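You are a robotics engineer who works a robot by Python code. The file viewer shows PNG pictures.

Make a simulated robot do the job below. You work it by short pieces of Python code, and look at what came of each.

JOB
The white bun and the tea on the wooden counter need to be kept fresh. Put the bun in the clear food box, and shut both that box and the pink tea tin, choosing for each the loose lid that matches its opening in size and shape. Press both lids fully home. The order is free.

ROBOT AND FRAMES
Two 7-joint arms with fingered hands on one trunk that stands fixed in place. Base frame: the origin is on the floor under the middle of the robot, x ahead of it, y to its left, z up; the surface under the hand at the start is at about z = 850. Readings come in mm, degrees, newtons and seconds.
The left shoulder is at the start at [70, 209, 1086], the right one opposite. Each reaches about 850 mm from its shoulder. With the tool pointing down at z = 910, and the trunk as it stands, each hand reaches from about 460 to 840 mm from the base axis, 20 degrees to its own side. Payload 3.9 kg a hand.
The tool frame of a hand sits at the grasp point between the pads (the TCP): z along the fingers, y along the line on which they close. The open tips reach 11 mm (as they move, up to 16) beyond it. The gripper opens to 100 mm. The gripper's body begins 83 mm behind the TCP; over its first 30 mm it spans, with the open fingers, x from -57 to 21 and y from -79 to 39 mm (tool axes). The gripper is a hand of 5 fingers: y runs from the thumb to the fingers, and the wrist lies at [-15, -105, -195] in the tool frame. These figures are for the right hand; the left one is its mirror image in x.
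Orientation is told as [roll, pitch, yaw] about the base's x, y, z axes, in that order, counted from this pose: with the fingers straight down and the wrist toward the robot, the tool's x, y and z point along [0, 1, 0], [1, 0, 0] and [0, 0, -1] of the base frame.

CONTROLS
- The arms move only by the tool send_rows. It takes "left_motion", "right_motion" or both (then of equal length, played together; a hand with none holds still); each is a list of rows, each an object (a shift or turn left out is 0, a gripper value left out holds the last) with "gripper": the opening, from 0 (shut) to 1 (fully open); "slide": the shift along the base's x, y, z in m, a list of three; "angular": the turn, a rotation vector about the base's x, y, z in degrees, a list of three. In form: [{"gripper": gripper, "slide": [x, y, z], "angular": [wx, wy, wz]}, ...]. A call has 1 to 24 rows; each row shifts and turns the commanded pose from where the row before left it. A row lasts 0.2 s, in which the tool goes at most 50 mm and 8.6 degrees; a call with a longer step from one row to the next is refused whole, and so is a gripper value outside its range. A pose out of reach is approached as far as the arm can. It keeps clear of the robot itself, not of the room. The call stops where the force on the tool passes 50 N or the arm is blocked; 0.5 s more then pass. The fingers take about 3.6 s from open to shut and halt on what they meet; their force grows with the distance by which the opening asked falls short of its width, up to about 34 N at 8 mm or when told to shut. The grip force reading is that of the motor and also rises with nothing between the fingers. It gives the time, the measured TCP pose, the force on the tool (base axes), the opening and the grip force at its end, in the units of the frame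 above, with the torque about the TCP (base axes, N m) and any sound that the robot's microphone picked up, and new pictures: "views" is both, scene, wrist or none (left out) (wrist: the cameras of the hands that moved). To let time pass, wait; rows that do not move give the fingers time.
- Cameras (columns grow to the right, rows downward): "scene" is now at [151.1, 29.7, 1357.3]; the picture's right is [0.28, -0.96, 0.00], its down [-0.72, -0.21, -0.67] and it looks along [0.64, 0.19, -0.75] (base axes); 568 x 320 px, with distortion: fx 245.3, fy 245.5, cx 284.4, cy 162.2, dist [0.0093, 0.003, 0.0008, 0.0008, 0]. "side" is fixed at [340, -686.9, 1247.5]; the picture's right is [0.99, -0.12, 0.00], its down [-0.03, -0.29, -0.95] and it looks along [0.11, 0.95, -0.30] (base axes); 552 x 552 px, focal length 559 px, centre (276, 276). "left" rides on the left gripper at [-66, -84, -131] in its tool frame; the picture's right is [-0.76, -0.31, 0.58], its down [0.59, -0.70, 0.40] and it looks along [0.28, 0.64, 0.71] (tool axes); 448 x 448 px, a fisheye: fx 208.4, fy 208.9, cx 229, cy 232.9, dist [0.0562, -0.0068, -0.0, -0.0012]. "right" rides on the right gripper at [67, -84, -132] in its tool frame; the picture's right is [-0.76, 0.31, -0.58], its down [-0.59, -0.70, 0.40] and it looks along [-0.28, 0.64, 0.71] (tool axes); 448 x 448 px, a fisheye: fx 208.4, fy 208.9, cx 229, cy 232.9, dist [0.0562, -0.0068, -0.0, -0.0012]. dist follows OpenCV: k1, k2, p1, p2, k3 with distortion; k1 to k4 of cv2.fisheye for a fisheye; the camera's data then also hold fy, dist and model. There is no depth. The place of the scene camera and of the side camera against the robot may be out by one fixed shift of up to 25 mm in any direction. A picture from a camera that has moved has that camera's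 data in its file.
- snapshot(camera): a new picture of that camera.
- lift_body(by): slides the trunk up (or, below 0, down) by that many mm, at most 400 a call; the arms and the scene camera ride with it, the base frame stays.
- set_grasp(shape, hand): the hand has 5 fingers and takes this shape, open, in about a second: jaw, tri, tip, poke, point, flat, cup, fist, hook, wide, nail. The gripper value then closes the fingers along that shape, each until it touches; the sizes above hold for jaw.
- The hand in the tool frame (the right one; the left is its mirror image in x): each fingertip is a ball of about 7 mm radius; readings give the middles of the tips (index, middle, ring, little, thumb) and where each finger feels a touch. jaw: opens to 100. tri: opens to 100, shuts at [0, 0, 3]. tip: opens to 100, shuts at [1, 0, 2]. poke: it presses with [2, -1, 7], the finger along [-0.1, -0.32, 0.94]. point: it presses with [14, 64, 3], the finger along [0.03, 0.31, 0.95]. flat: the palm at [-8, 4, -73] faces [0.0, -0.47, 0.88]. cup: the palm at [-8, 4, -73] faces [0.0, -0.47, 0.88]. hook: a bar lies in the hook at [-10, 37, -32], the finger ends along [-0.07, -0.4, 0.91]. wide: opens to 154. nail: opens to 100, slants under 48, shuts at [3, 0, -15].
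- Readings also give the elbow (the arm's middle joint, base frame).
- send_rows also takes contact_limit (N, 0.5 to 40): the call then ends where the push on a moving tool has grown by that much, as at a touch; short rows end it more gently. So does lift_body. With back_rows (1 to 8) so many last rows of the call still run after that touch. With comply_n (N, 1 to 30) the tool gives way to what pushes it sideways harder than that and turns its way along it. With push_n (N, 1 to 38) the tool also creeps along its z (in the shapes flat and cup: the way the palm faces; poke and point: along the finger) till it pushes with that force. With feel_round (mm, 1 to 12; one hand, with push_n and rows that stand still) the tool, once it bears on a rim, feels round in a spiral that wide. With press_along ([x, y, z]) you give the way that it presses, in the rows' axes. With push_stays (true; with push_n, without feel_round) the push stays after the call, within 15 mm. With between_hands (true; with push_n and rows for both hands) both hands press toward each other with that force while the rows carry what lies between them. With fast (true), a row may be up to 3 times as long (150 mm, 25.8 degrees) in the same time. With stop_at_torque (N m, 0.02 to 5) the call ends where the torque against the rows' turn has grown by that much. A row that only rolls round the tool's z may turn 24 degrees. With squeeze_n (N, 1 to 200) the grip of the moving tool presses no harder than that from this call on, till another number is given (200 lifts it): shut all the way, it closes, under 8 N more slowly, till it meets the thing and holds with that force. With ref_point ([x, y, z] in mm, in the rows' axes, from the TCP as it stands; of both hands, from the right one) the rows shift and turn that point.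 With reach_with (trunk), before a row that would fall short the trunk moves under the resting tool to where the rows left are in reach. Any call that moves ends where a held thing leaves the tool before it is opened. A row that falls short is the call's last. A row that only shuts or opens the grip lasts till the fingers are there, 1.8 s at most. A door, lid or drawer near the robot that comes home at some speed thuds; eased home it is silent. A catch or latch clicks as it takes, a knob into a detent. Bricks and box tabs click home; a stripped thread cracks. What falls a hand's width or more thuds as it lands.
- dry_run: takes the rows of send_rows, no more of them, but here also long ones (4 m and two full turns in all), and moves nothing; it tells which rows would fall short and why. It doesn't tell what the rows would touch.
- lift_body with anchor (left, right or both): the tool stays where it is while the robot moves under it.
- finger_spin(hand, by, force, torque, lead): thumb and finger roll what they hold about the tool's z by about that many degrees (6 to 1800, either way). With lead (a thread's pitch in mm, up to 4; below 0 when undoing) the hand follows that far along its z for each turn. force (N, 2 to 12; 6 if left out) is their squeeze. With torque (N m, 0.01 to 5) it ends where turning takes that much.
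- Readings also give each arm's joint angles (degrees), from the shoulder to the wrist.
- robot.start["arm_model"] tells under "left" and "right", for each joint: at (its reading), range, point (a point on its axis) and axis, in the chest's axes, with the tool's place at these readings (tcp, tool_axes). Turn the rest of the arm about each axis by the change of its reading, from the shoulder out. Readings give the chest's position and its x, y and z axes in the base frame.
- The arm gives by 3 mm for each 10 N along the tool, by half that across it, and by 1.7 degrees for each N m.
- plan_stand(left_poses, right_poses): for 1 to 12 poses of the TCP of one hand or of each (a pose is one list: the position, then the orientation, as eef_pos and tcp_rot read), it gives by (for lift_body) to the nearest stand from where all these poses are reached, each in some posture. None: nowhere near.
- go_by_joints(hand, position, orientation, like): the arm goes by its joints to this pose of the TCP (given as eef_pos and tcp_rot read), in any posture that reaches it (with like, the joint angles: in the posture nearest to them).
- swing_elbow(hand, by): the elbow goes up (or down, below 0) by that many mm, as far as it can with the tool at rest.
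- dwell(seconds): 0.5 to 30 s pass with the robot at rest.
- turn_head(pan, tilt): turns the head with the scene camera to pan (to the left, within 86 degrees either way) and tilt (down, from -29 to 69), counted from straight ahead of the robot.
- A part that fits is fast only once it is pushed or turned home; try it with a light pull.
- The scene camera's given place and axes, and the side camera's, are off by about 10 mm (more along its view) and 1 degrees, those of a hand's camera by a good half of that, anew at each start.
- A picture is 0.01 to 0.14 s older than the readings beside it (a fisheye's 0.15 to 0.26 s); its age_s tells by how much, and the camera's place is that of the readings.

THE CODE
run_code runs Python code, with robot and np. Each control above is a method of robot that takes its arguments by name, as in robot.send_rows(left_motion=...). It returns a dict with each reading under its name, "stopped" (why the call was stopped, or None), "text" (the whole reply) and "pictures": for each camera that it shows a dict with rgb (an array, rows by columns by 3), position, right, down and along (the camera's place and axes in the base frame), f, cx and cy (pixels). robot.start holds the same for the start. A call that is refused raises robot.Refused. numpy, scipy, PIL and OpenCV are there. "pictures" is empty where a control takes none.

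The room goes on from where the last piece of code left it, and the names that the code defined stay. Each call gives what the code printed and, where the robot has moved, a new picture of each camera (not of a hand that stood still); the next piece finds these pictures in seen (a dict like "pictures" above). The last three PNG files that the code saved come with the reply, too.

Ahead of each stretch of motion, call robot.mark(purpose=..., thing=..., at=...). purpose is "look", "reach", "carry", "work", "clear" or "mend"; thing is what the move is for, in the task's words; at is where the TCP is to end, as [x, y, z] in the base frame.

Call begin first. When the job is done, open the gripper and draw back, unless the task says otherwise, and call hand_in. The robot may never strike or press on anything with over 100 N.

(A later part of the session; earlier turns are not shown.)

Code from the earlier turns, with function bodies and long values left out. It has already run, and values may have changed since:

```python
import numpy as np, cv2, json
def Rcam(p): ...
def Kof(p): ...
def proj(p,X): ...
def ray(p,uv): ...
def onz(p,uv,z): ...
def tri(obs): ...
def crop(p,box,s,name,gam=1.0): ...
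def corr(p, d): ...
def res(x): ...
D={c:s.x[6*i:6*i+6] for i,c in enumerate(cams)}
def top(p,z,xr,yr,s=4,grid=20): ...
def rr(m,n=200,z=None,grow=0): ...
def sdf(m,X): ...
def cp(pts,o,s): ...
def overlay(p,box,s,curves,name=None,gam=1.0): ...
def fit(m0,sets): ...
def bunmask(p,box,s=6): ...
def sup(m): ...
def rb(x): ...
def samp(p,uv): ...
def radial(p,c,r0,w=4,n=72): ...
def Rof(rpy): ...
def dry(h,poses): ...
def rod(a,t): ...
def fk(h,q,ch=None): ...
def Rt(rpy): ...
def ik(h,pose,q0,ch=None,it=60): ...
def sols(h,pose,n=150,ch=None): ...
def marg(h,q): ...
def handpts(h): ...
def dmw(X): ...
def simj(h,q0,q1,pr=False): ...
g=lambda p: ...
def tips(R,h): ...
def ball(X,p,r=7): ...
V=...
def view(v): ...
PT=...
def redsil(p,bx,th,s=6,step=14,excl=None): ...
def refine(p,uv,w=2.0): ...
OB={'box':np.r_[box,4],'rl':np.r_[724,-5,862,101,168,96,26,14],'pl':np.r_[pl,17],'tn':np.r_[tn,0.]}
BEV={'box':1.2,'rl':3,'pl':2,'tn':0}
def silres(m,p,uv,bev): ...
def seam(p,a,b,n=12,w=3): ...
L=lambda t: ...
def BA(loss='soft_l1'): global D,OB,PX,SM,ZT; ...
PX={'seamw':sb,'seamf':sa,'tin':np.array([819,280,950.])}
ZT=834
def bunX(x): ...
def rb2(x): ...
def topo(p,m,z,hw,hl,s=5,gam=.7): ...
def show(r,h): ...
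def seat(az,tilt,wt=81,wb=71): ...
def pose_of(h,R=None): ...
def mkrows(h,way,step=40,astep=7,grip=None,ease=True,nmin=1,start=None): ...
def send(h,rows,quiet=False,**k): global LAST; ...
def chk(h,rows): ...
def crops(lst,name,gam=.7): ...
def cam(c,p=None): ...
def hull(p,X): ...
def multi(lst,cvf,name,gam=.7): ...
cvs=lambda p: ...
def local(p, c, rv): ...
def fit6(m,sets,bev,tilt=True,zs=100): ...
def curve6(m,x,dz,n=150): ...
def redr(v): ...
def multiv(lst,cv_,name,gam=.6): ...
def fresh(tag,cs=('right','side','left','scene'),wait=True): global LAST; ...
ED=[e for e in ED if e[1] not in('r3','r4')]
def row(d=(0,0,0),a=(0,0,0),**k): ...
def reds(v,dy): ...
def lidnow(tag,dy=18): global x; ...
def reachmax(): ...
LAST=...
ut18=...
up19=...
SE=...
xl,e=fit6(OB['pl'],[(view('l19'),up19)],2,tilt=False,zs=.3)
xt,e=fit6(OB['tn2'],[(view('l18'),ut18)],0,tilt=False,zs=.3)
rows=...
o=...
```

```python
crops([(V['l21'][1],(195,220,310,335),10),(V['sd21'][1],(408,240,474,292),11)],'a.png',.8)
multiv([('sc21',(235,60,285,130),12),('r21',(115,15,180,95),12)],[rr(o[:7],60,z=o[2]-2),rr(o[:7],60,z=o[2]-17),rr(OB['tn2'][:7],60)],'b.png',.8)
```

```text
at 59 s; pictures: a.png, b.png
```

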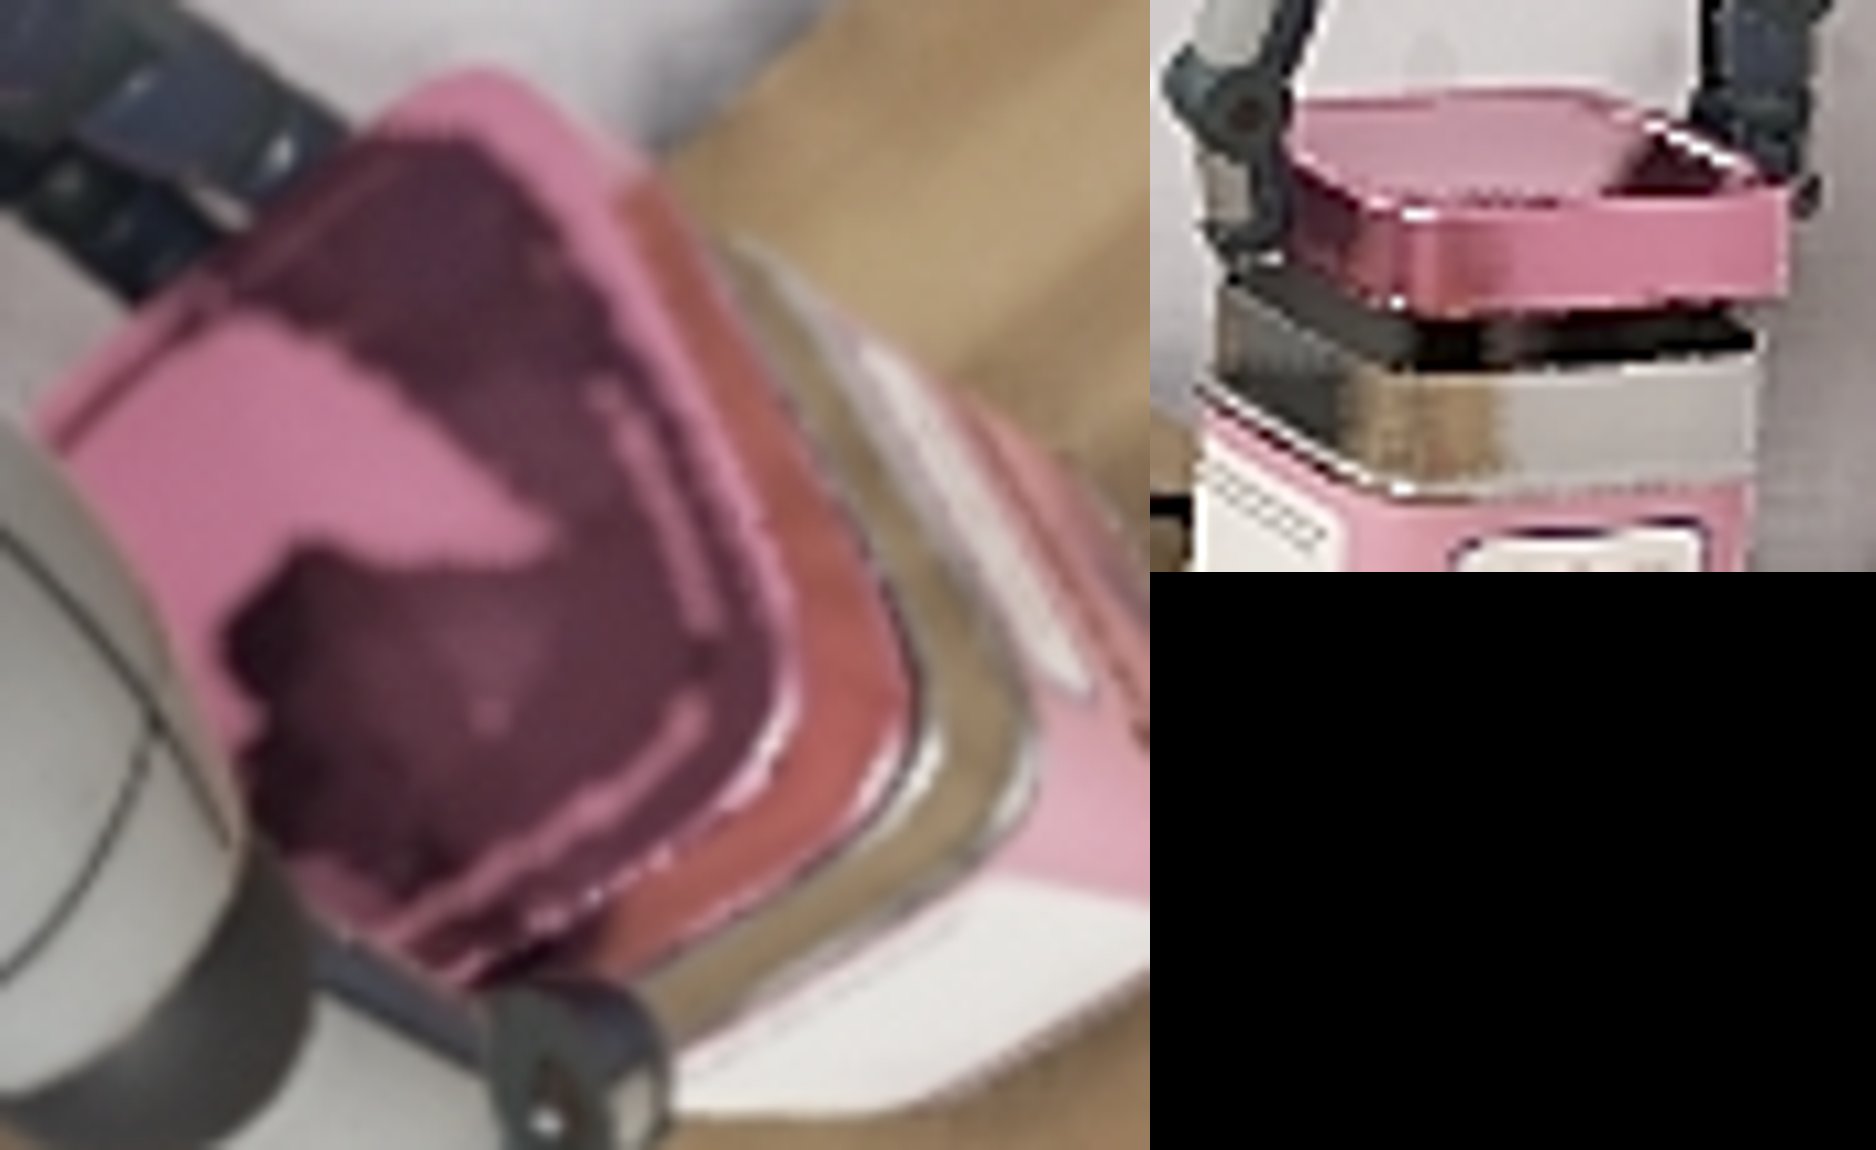

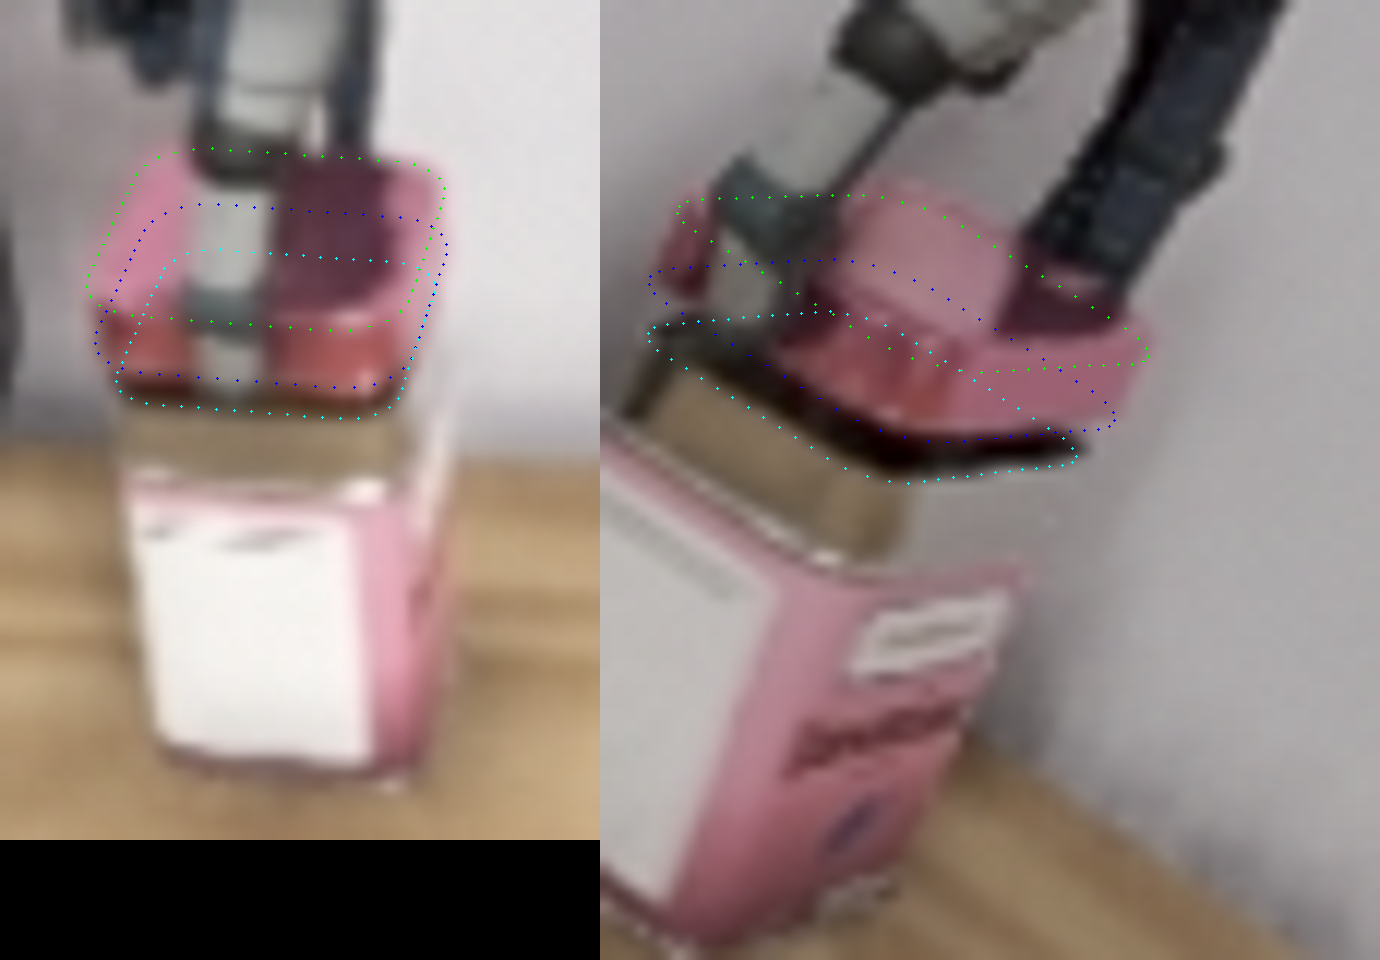

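```python
up21=cp([(35,405),(100,335),(200,262),(300,175),(400,95),(450,70),(490,65),(540,90),(610,140),(660,190),(720,280),(780,395),(840,515),(890,630),(910,700),(895,775),(850,830),(780,885),(700,935),(630,980)],(195,220),10)
us21=cp([(1300,103),(1400,97),(1500,90),(1580,92),(1660,120),(1786,195),(1786,280),(1750,299),(1650,306),(1550,314),(1450,319),(1390,306),(1320,272)],(408,240),11)-[1150/11,0]
for sets in ([(view('l21'),up21)],[(view('l21'),up21),(view('sd21'),us21)]):
    for tl in (True,False):
        xp,e=fit6(o,sets,2,tilt=tl); print(tl,xp,round(e,2))
ut21=cp([(918,690),(912,755),(868,822),(800,878),(740,920),(885,600)],(195,220),10)
print(sdf(OB['tn2'][:7],onz(view('l21'),ut21,962.6)))
print(onz(view('l21'),cp((988,872),(195,220),10),938),onz(view('l18'),cp((990,890),(195,220),10),938))
```

```text
True [772.1 266.5 990.6   7.8   0.5   0.2] 0.19
False [772.1 266.6 990.4   7.5   0.   -0. ] 0.24
True [772.  266.4 990.7   7.8   0.4   0.4] 0.11
False [771.9 266.5 990.7   7.7   0.    0. ] 0.17
[ 1.6  0.7 -0.8 -0.8 -0.4  2.4]
[[739.1 237.9 938. ]] [[736.7 239.6 938. ]]
at 59 s; pictures: none, as the robot has not moved
```

```python
rows=[row((0,.2,-3),(-.2,-.2,-.4))]+[row((0,0,-3))]+[row((0,0,-2))]*10
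r=send('left',rows,contact_limit=5)
def tinlook(tag):
    fresh(tag,wait=False); o=OB['pl'].copy(); o[:4]=[771.2,268.7,LAST['left_eef_pos'][2]+4,7.2]
    multiv([('l'+tag,(180,205,340,365),6),('sd'+tag,(398,230,478,335),9)],[rr(o[:7],100,z=o[2]-2),rr(o[:7],100,z=o[2]-17)],'a.png')
tinlook('22')
```

```text
None t 62.0
left_eef_pos: [773.4, 269.3, 962.4]
left_tcp_rot: [4.0, -1.3, 6.8]
left_contact_force: [1.6, 0.0, 1.3]
left_ft_torque: [0.0, 0.05, 0.02]
left_grip_width: 73.6
left_grip_force: 16.1
left_shape: tri
left_fingertips: [[-9.3, 44.3, 2.6], [9.2, 43.1, 4.4], [22.7, -19.1, -55.7], [32.2, -19.2, -63.3], [-0.3, -47.1, 3.4]]
left_touch: [[-9.2, 38.9, -1.7], [8.4, 39.0, 3.8], -, -, [-1.4, -42.9, 3.1]]
left_joint angles: [101.6, 28.1, 77.9, 44.4, -78.6, -69.5, 45.2]
left_elbow: [335.5, 318.9, 1133.8]
left joints allow a turn about the tool's z of: [30.0, -40.0]
chest position: [-0.9, 0.0, 1086.3]
at 62 s; pictures: scene, left, side, a.png
```

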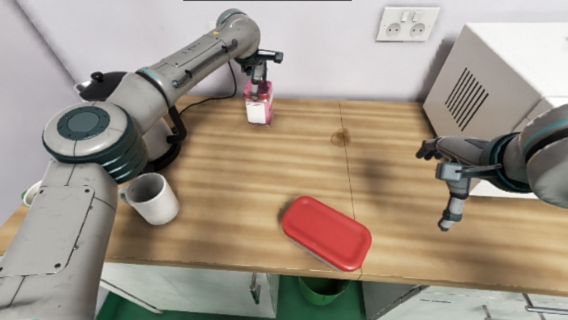

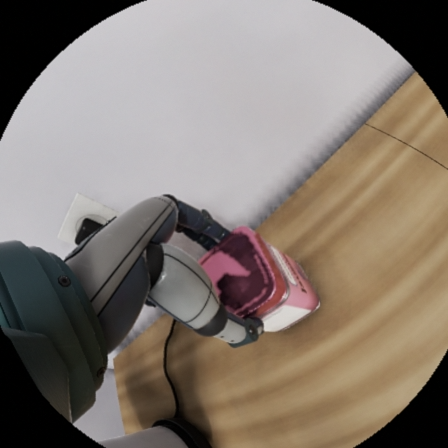

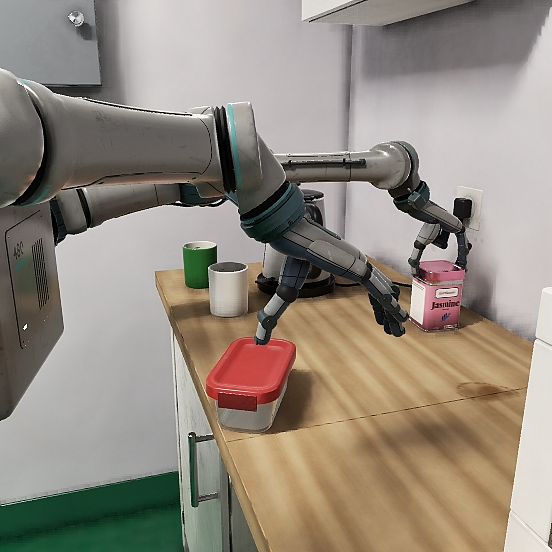

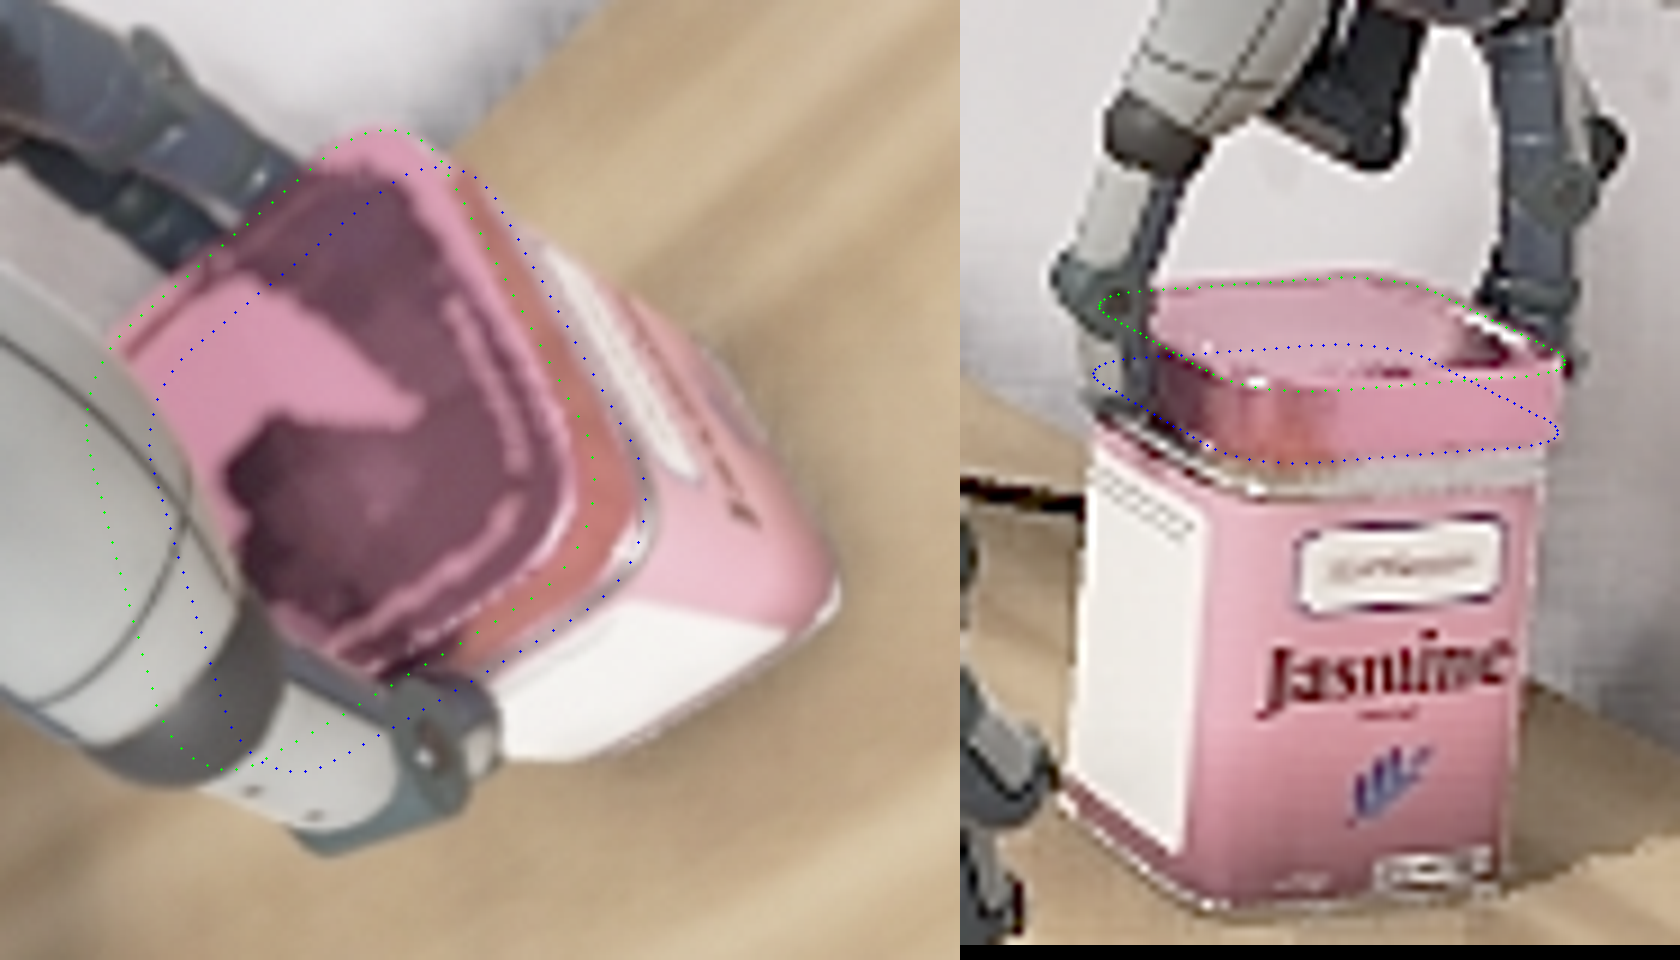

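```python
robot.mark(purpose='work',thing='pink lid of the tea tin',at=[774,269,958])
r=send('left',[row()]*8,push_n=20,press_along=[0,0,-1],squeeze_n=30)
tinlook('23')
print(cv2.phaseCorrelate(g(V['sd22'][1])[256:280,424:456],g(V['sd23'][1])[256:280,424:456]))
```

```text
None t 63.8
left_eef_pos: [773.3, 268.9, 960.5]
left_tcp_rot: [3.8, -1.5, 7.1]
left_contact_force: [3.6, -0.4, 20.0]
left_mean force: [2.57, -0.18, 15.62]
left_ft_torque: [-0.06, 0.2, 0.0]
left_grip_width: 70.5
left_grip_force: 29.9
left_shape: tri
left_fingertips: [[-8.4, 44.0, 2.8], [10.0, 44.1, 4.6], [22.7, -19.1, -55.7], [32.2, -19.2, -63.3], [0.1, -46.1, 4.2]]
left_touch: [[-6.9, 38.5, -2.7], [10.0, 39.9, 3.6], -, -, [0.2, -41.8, 4.2]]
left_joint angles: [101.4, 28.2, 77.4, 44.7, -78.7, -68.6, 45.5]
left_elbow: [334.5, 324.4, 1128.5]
left joints allow a turn about the tool's z of: [30.0, -40.0]
chest position: [-2.1, -0.2, 1085.8]
heard: snap
((-0.0066647226201261844, 1.2076851789175649), 0.7976307968298594)
at 64 s; pictures: scene, left, side, a.png
```

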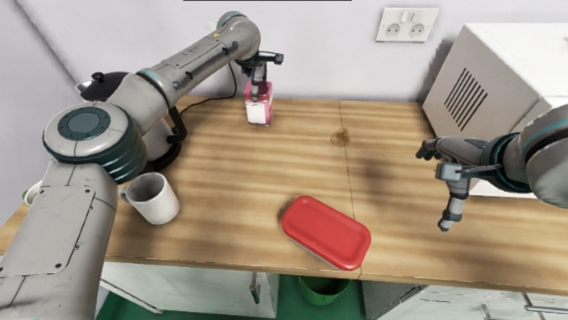

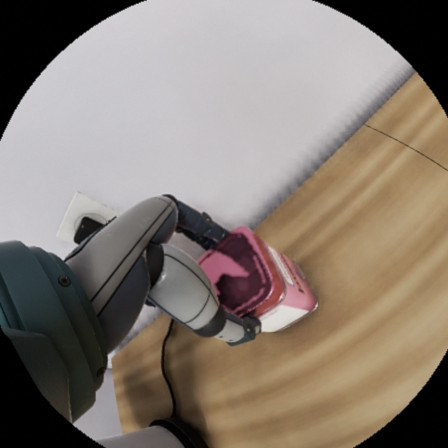

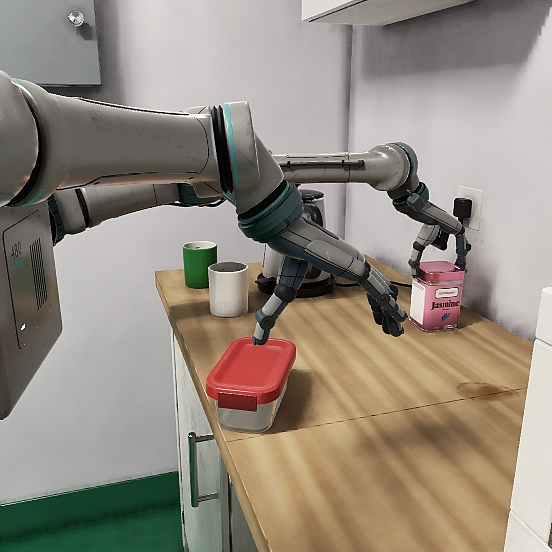

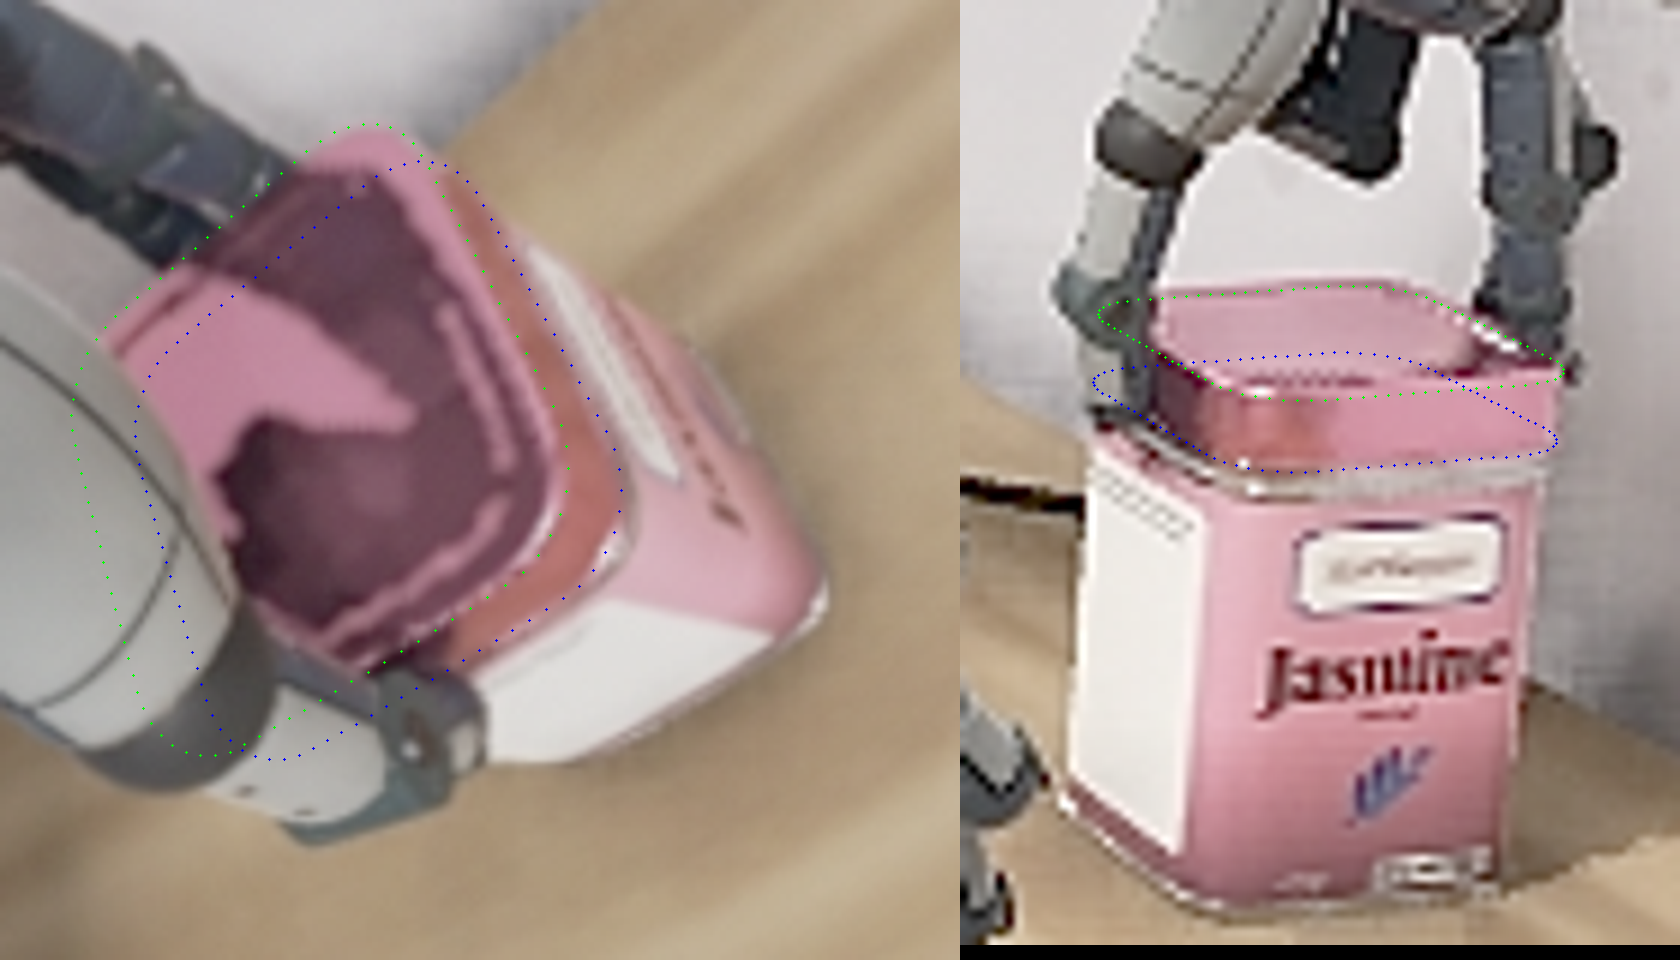

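```python
r=send('left',[row((0,0,3.5))]*4+[row()])
fresh('24',('side',),wait=False)
print('lid',cv2.phaseCorrelate(g(V['sd23'][1])[256:280,424:456],g(V['sd24'][1])[256:280,424:456]))
print('tin',cv2.phaseCorrelate(g(V['sd23'][1])[290:322,426:458],g(V['sd24'][1])[290:322,426:458]))
crops([(V['sd23'][1],(398,240,478,340),9),(V['sd24'][1],(398,240,478,340),9)],'a.png',.9)
```

```text
None t 64.9
left_eef_pos: [774.0, 268.3, 960.9]
left_tcp_rot: [3.8, -0.9, 6.9]
left_contact_force: [-0.3, -1.1, 3.1]
left_ft_torque: [-0.05, 0.12, 0.03]
left_grip_width: 68.6
left_grip_force: 30.1
left_shape: tri
left_fingertips: [[-8.3, 43.0, 2.9], [9.0, 42.5, 3.6], [22.7, -19.1, -55.7], [32.2, -19.2, -63.3], [0.4, -46.9, 4.5]]
left_touch: [[-7.5, 37.7, -1.5], [9.1, 39.1, 3.8], -, -, [0.1, -42.9, 3.5]]
left_joint angles: [101.9, 27.8, 77.0, 43.9, -77.6, -69.4, 45.0]
left_elbow: [334.6, 315.7, 1137.0]
left joints allow a turn about the tool's z of: [30.0, -40.0]
chest position: [-0.6, -0.0, 1085.6]
lid ((0.149543109705494, 0.018517477663664295), 0.9859061989312371)
tin ((-0.05723936632316651, -0.07059224973735567), 0.9843937273253687)
at 65 s; pictures: scene, side, a.png
```

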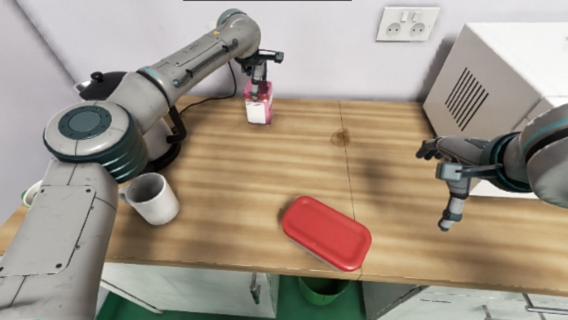

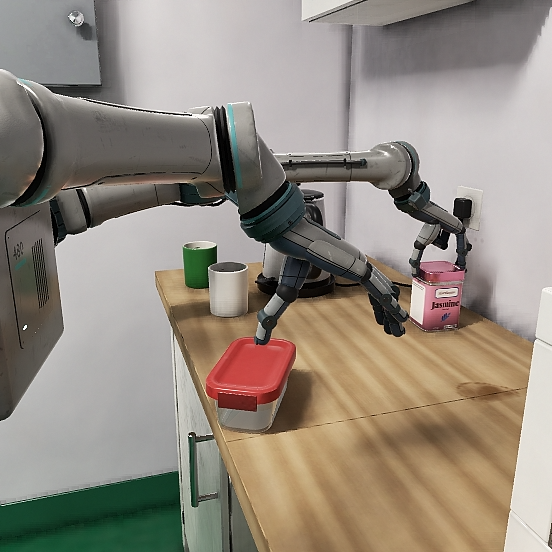

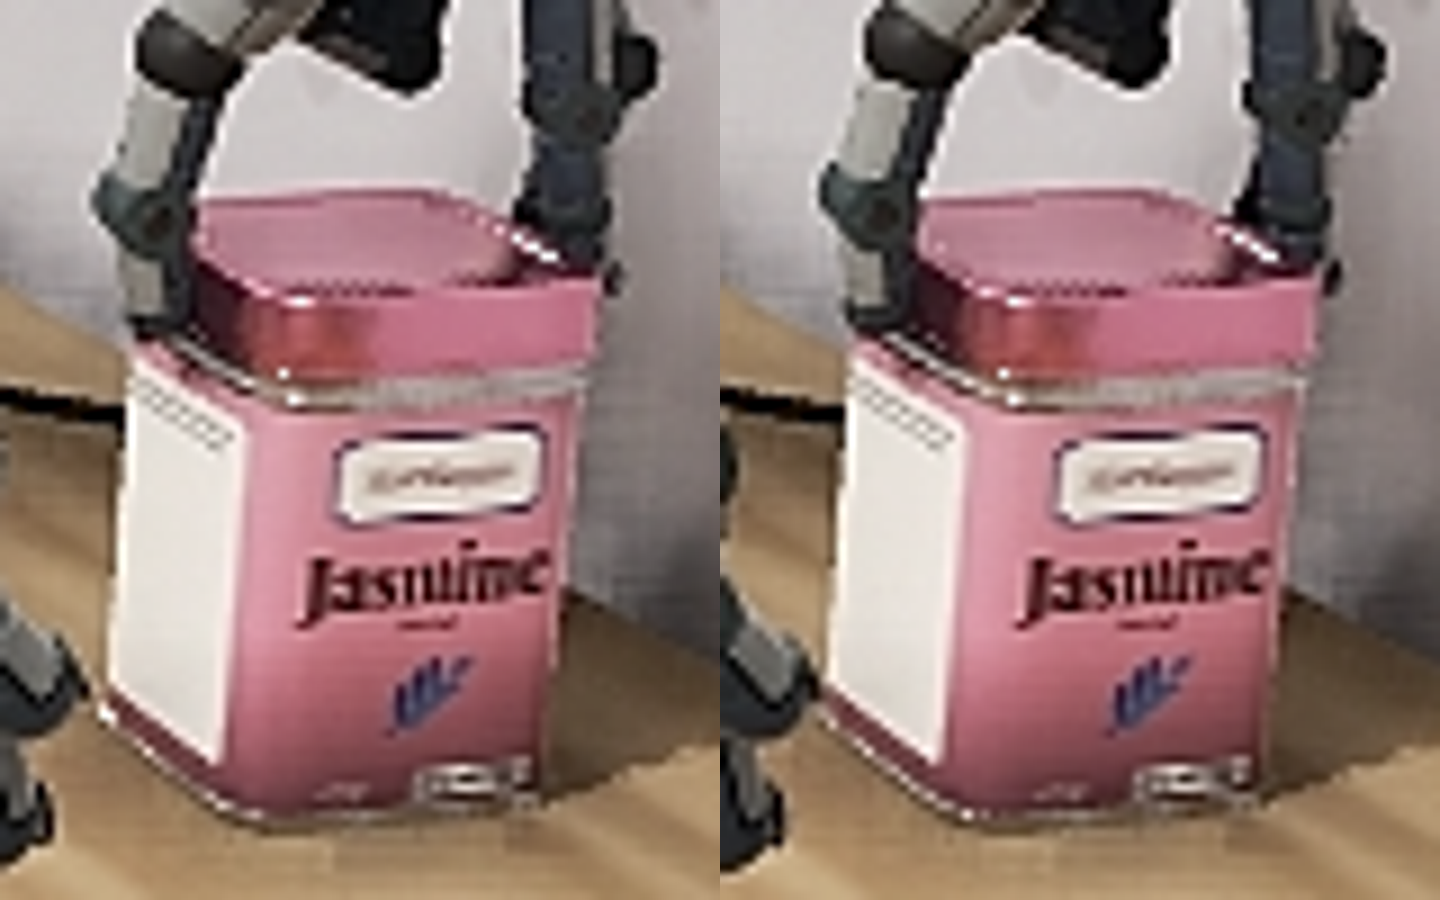

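```python
r=send('left',[row((0,0,3.5))]*2+[row()])
fresh('25',('side',),wait=False)
print('lid',cv2.phaseCorrelate(g(V['sd23'][1])[252:284,424:456],g(V['sd25'][1])[252:284,424:456]))
print('tin',cv2.phaseCorrelate(g(V['sd23'][1])[290:322,426:458],g(V['sd25'][1])[290:322,426:458]))
crops([(V['sd23'][1],(398,240,478,340),9),(V['sd25'][1],(398,240,478,340),9)],'a.png',.9)
```

```text
None t 65.8
left_eef_pos: [774.5, 269.7, 967.3]
left_tcp_rot: [4.0, -1.1, 7.0]
left_contact_force: [-0.4, 0.2, -2.7]
left_ft_torque: [0.0, -0.01, -0.04]
left_grip_width: 68.3
left_grip_force: 29.9
left_shape: tri
left_fingertips: [[-8.3, 43.0, 2.9], [10.5, 41.9, 4.6], [22.7, -19.1, -55.7], [32.2, -19.2, -63.3], [-0.1, -48.1, 4.5]]
left_touch: [[-7.2, 37.7, -0.6], [10.0, 37.6, 3.8], -, -, [-0.3, -42.9, 3.7]]
left_joint angles: [102.4, 27.7, 76.8, 43.8, -77.2, -69.8, 44.9]
left_elbow: [336.0, 315.8, 1136.1]
left joints allow a turn about the tool's z of: [30.0, -40.0]
chest position: [-0.2, 0.4, 1085.8]
lid ((-0.565561556341386, -3.21628598487278), 0.7055132808163762)
tin ((-0.07116036725021857, -2.947409724772683), 0.6548386951908469)
at 66 s; pictures: scene, left, side, a.png
```

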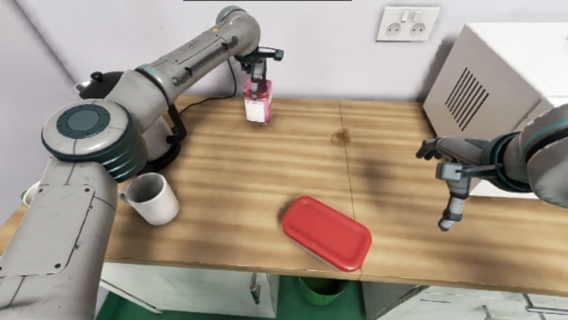

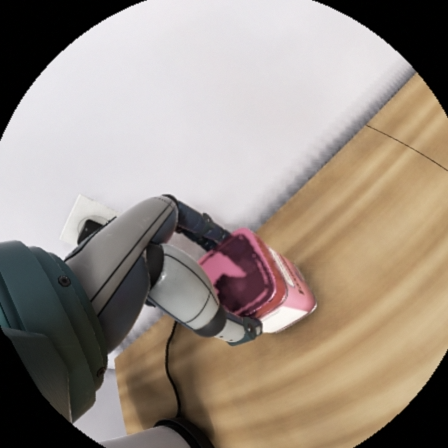

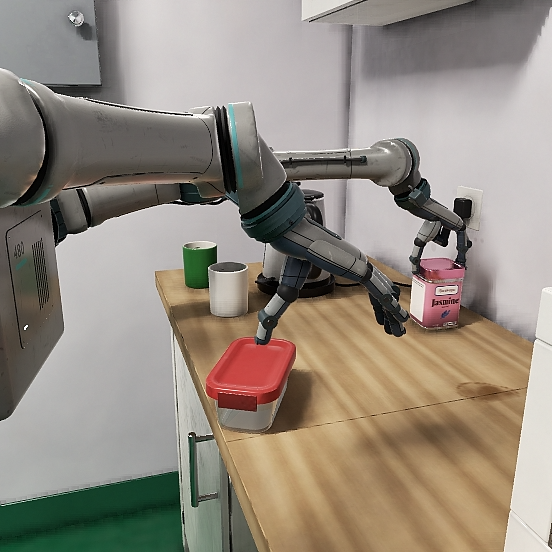

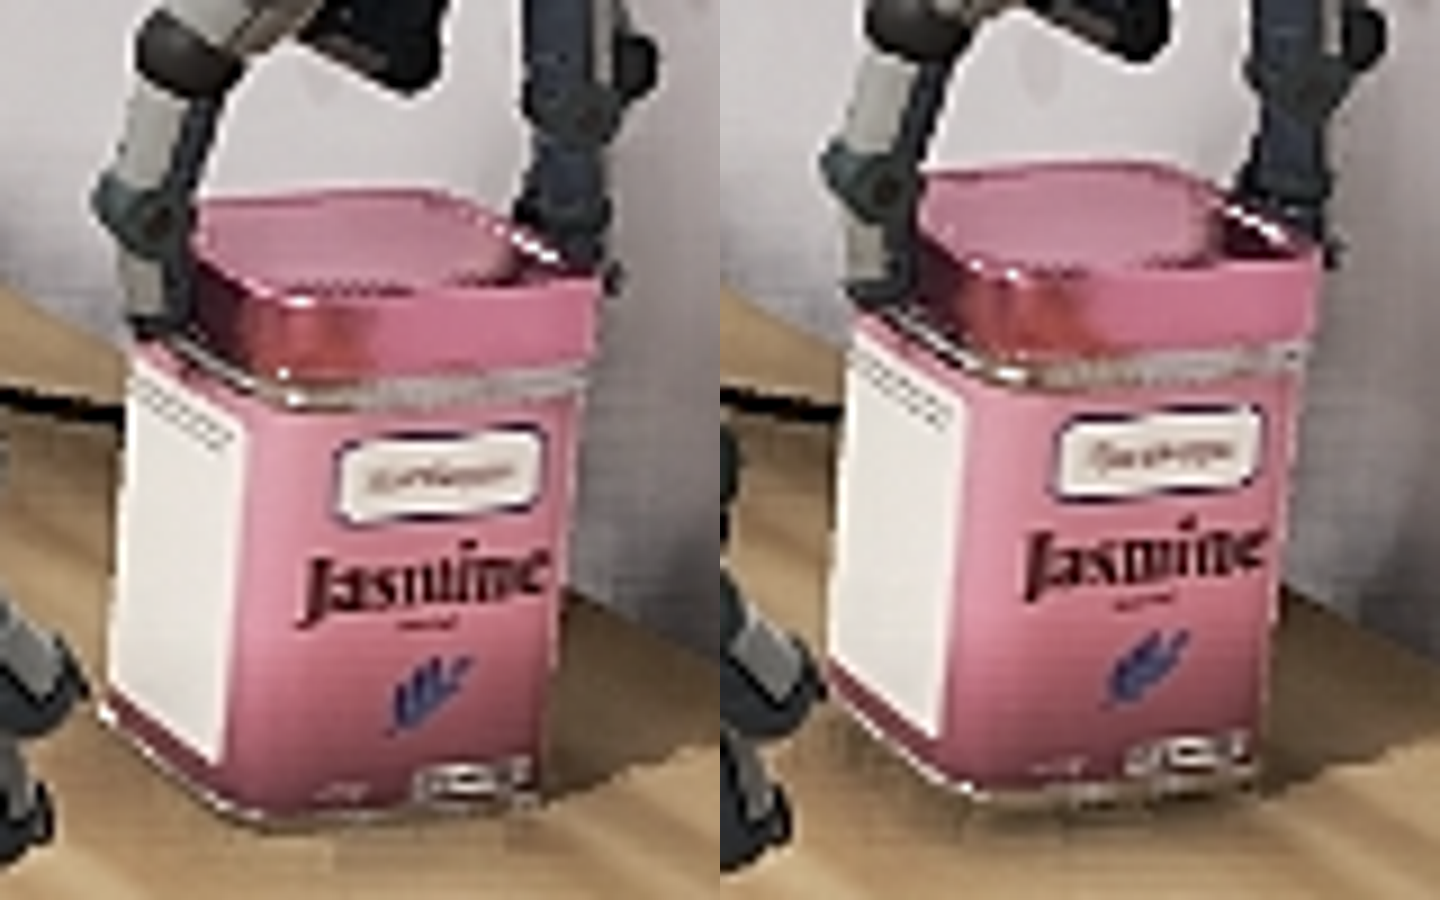

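```python
r=send('left',[row((0,0,-4)),row((0,0,-3)),row()])
fresh('26',('side',),wait=False)
def shift(a,b,ys,xs):
    A=g(V[a][1])[ys[0]:ys[1],xs[0]:xs[1]]; Bq=g(V[b][1]); W=np.float32([[1,0,xs[0]],[0,1,ys[0]]])
    _,W=cv2.findTransformECC(A,Bq,W,cv2.MOTION_TRANSLATION,(3,100,1e-6),None,1); return np.round(W[:,2]-[xs[0],ys[0]],2).tolist()
print('lid',shift('sd23','sd26',(256,268),(424,452)),'tin',shift('sd23','sd26',(290,322),(428,456)))
crops([(V['sd23'][1],(398,240,478,340),9),(V['sd26'][1],(398,240,478,340),9)],'a.png',.9)
```

```text
None t 66.7
left_eef_pos: [773.8, 269.0, 962.8]
left_tcp_rot: [3.9, -1.1, 7.1]
left_contact_force: [0.7, 1.3, 0.9]
left_ft_torque: [-0.04, 0.06, 0.0]
left_grip_width: 68.3
left_grip_force: 30.1
left_shape: tri
left_fingertips: [[-8.3, 43.0, 2.9], [10.5, 41.9, 4.6], [22.7, -19.1, -55.7], [32.2, -19.2, -63.3], [-0.1, -48.1, 4.5]]
left_touch: [[-8.0, 37.8, -2.5], [10.4, 37.8, 3.3], -, -, [-0.4, -43.0, 3.9]]
left_joint angles: [102.2, 28.0, 76.4, 44.4, -77.5, -69.1, 45.2]
left_elbow: [333.7, 316.7, 1136.3]
left joints allow a turn about the tool's z of: [30.0, -40.0]
chest position: [-0.5, 0.4, 1085.9]
lid [-0.46, -0.94] tin [-0.82, -0.45]
at 67 s; pictures: scene, left, side, a.png
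```

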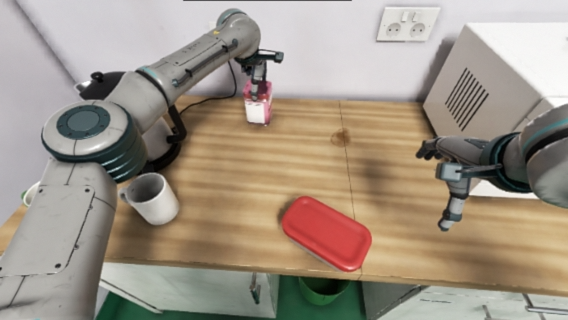

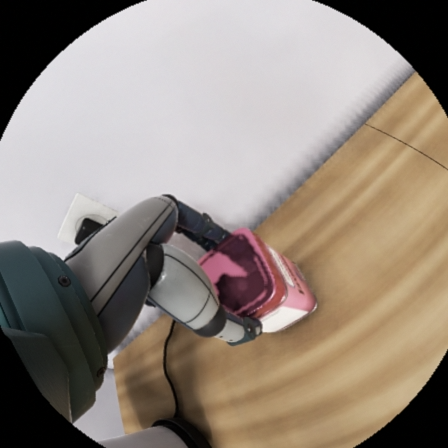

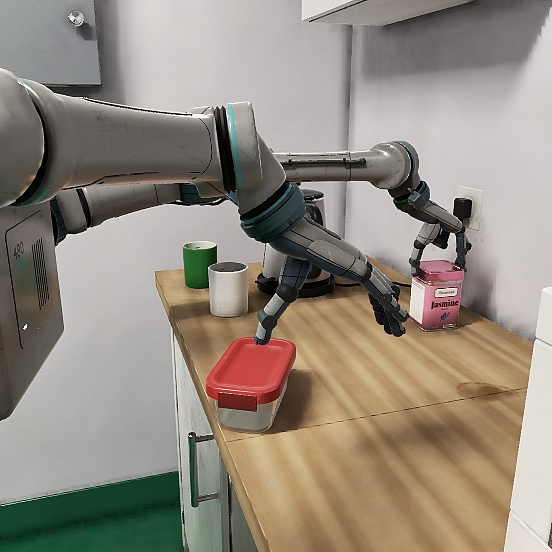

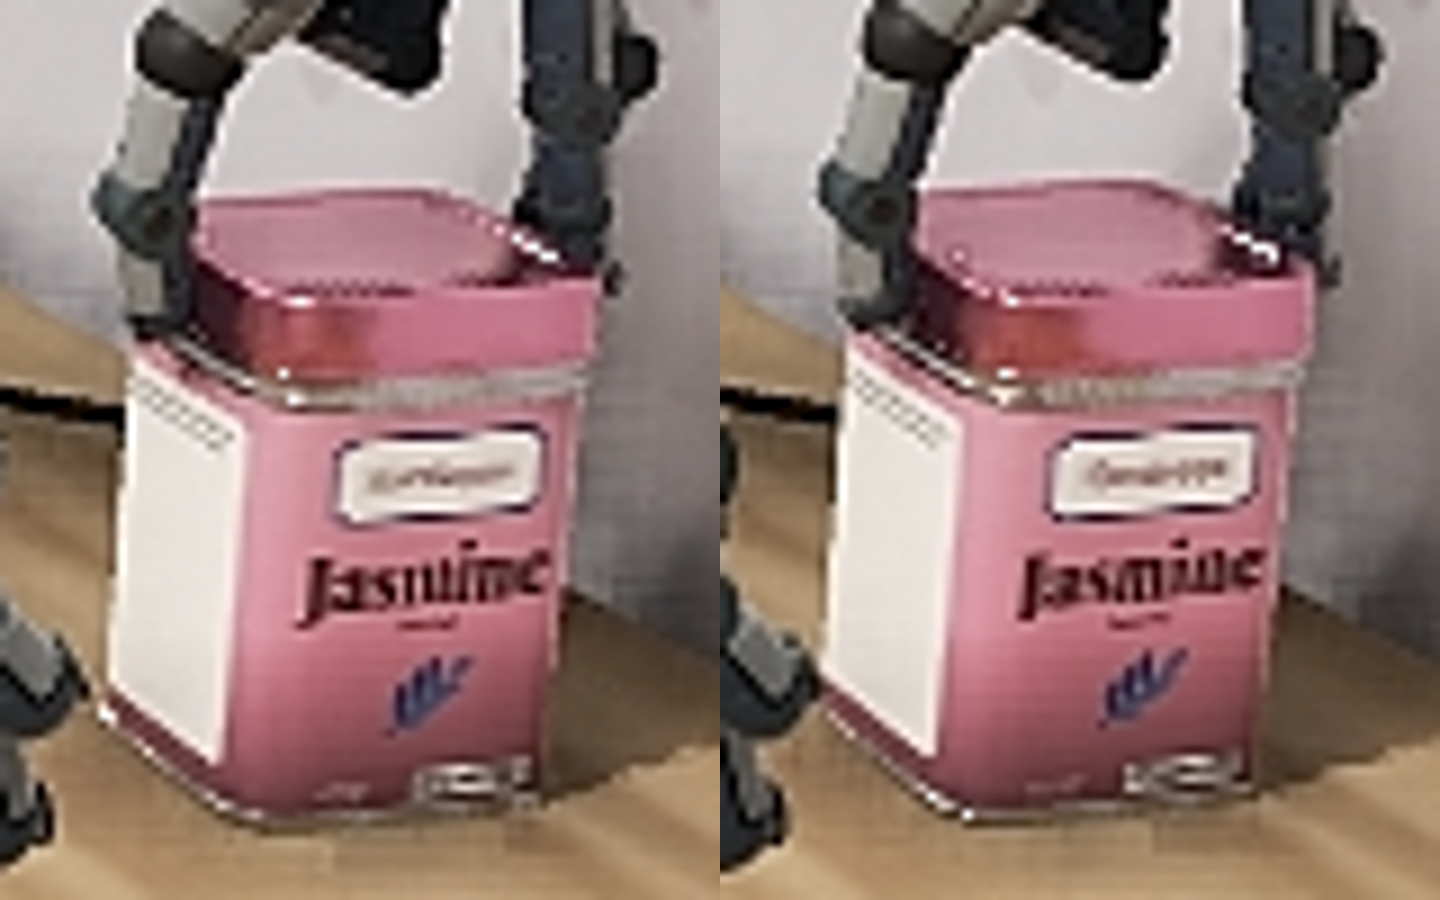

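```python
robot.mark(purpose='clear',thing='pink tea tin',at=[600,290,1060])
r=send('left',[dict(gripper=1.0)],quiet=True); print(r['left_grip_width'],r['left_contact_force'],r['left_fingertips'],[l for l in r['text'].split('\n') if 'heard' in l or 'touch' in l])
fresh('27',('side',),wait=False)
sl,st=shift('sd23','sd27',(256,268),(424,452)),shift('sd23','sd27',(290,322),(428,456)); print('lid',sl,'tin',st)
if abs(sl[1]-st[1])<0.3 and r['left_grip_width']>92:
    rows=mkrows('left',[[772,269,1003,4,-2,7],[600,290,1060,0,-2,8]],step=30)
    if chk('left',rows): r=send('left',rows+[row()])
fresh('28',wait=False)
crops([(V['sd23'][1],(398,240,478,340),7),(V['sd28'][1],(398,240,478,340),7),(V['sd28'][1],(200,330,305,440),7)],'a.png',.9)
crops([(V['sc28'][1],(225,65,385,280),5),(V['r28'][1],(0,25,190,335),4)],'b.png',.8)
```

```text
97.9 [-0.3, -0.3, 0.1] [[-8.2, 54.8, 0.3], [8.2, 57.0, 4.1], [22.9, -17.1, -45.1], [33.1, -16.7, -54.4], [-0.5, -57.4, 3.8]] []
lid [-0.8, -0.23] tin [-1.04, -0.18]
9 every row is in reach
None t 70.5
left_eef_pos: [601.8, 290.6, 1060.2]
left_tcp_rot: [0.0, -2.2, 8.0]
left_contact_force: [-1.0, -1.0, 0.2]
left_ft_torque: [-0.02, 0.02, 0.01]
left_grip_width: 97.7
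left_grip_force: 0.0
left_shape: tri
left_fingertips: [[-8.2, 54.8, 0.3], [8.2, 57.0, 4.1], [24.0, -17.2, -40.8], [32.5, -15.3, -49.2], [-0.2, -58.3, 1.7]]
left_joint angles: [122.3, 63.2, 76.9, 97.7, -73.8, -88.8, 69.3]
left_elbow: [206.0, 454.5, 1164.6]
left joints allow a turn about the tool's z of: [110.0, -110.0]
chest position: [-0.3, 0.4, 1085.7]
at 70 s; pictures: scene, left, side, a.png, b.png
```

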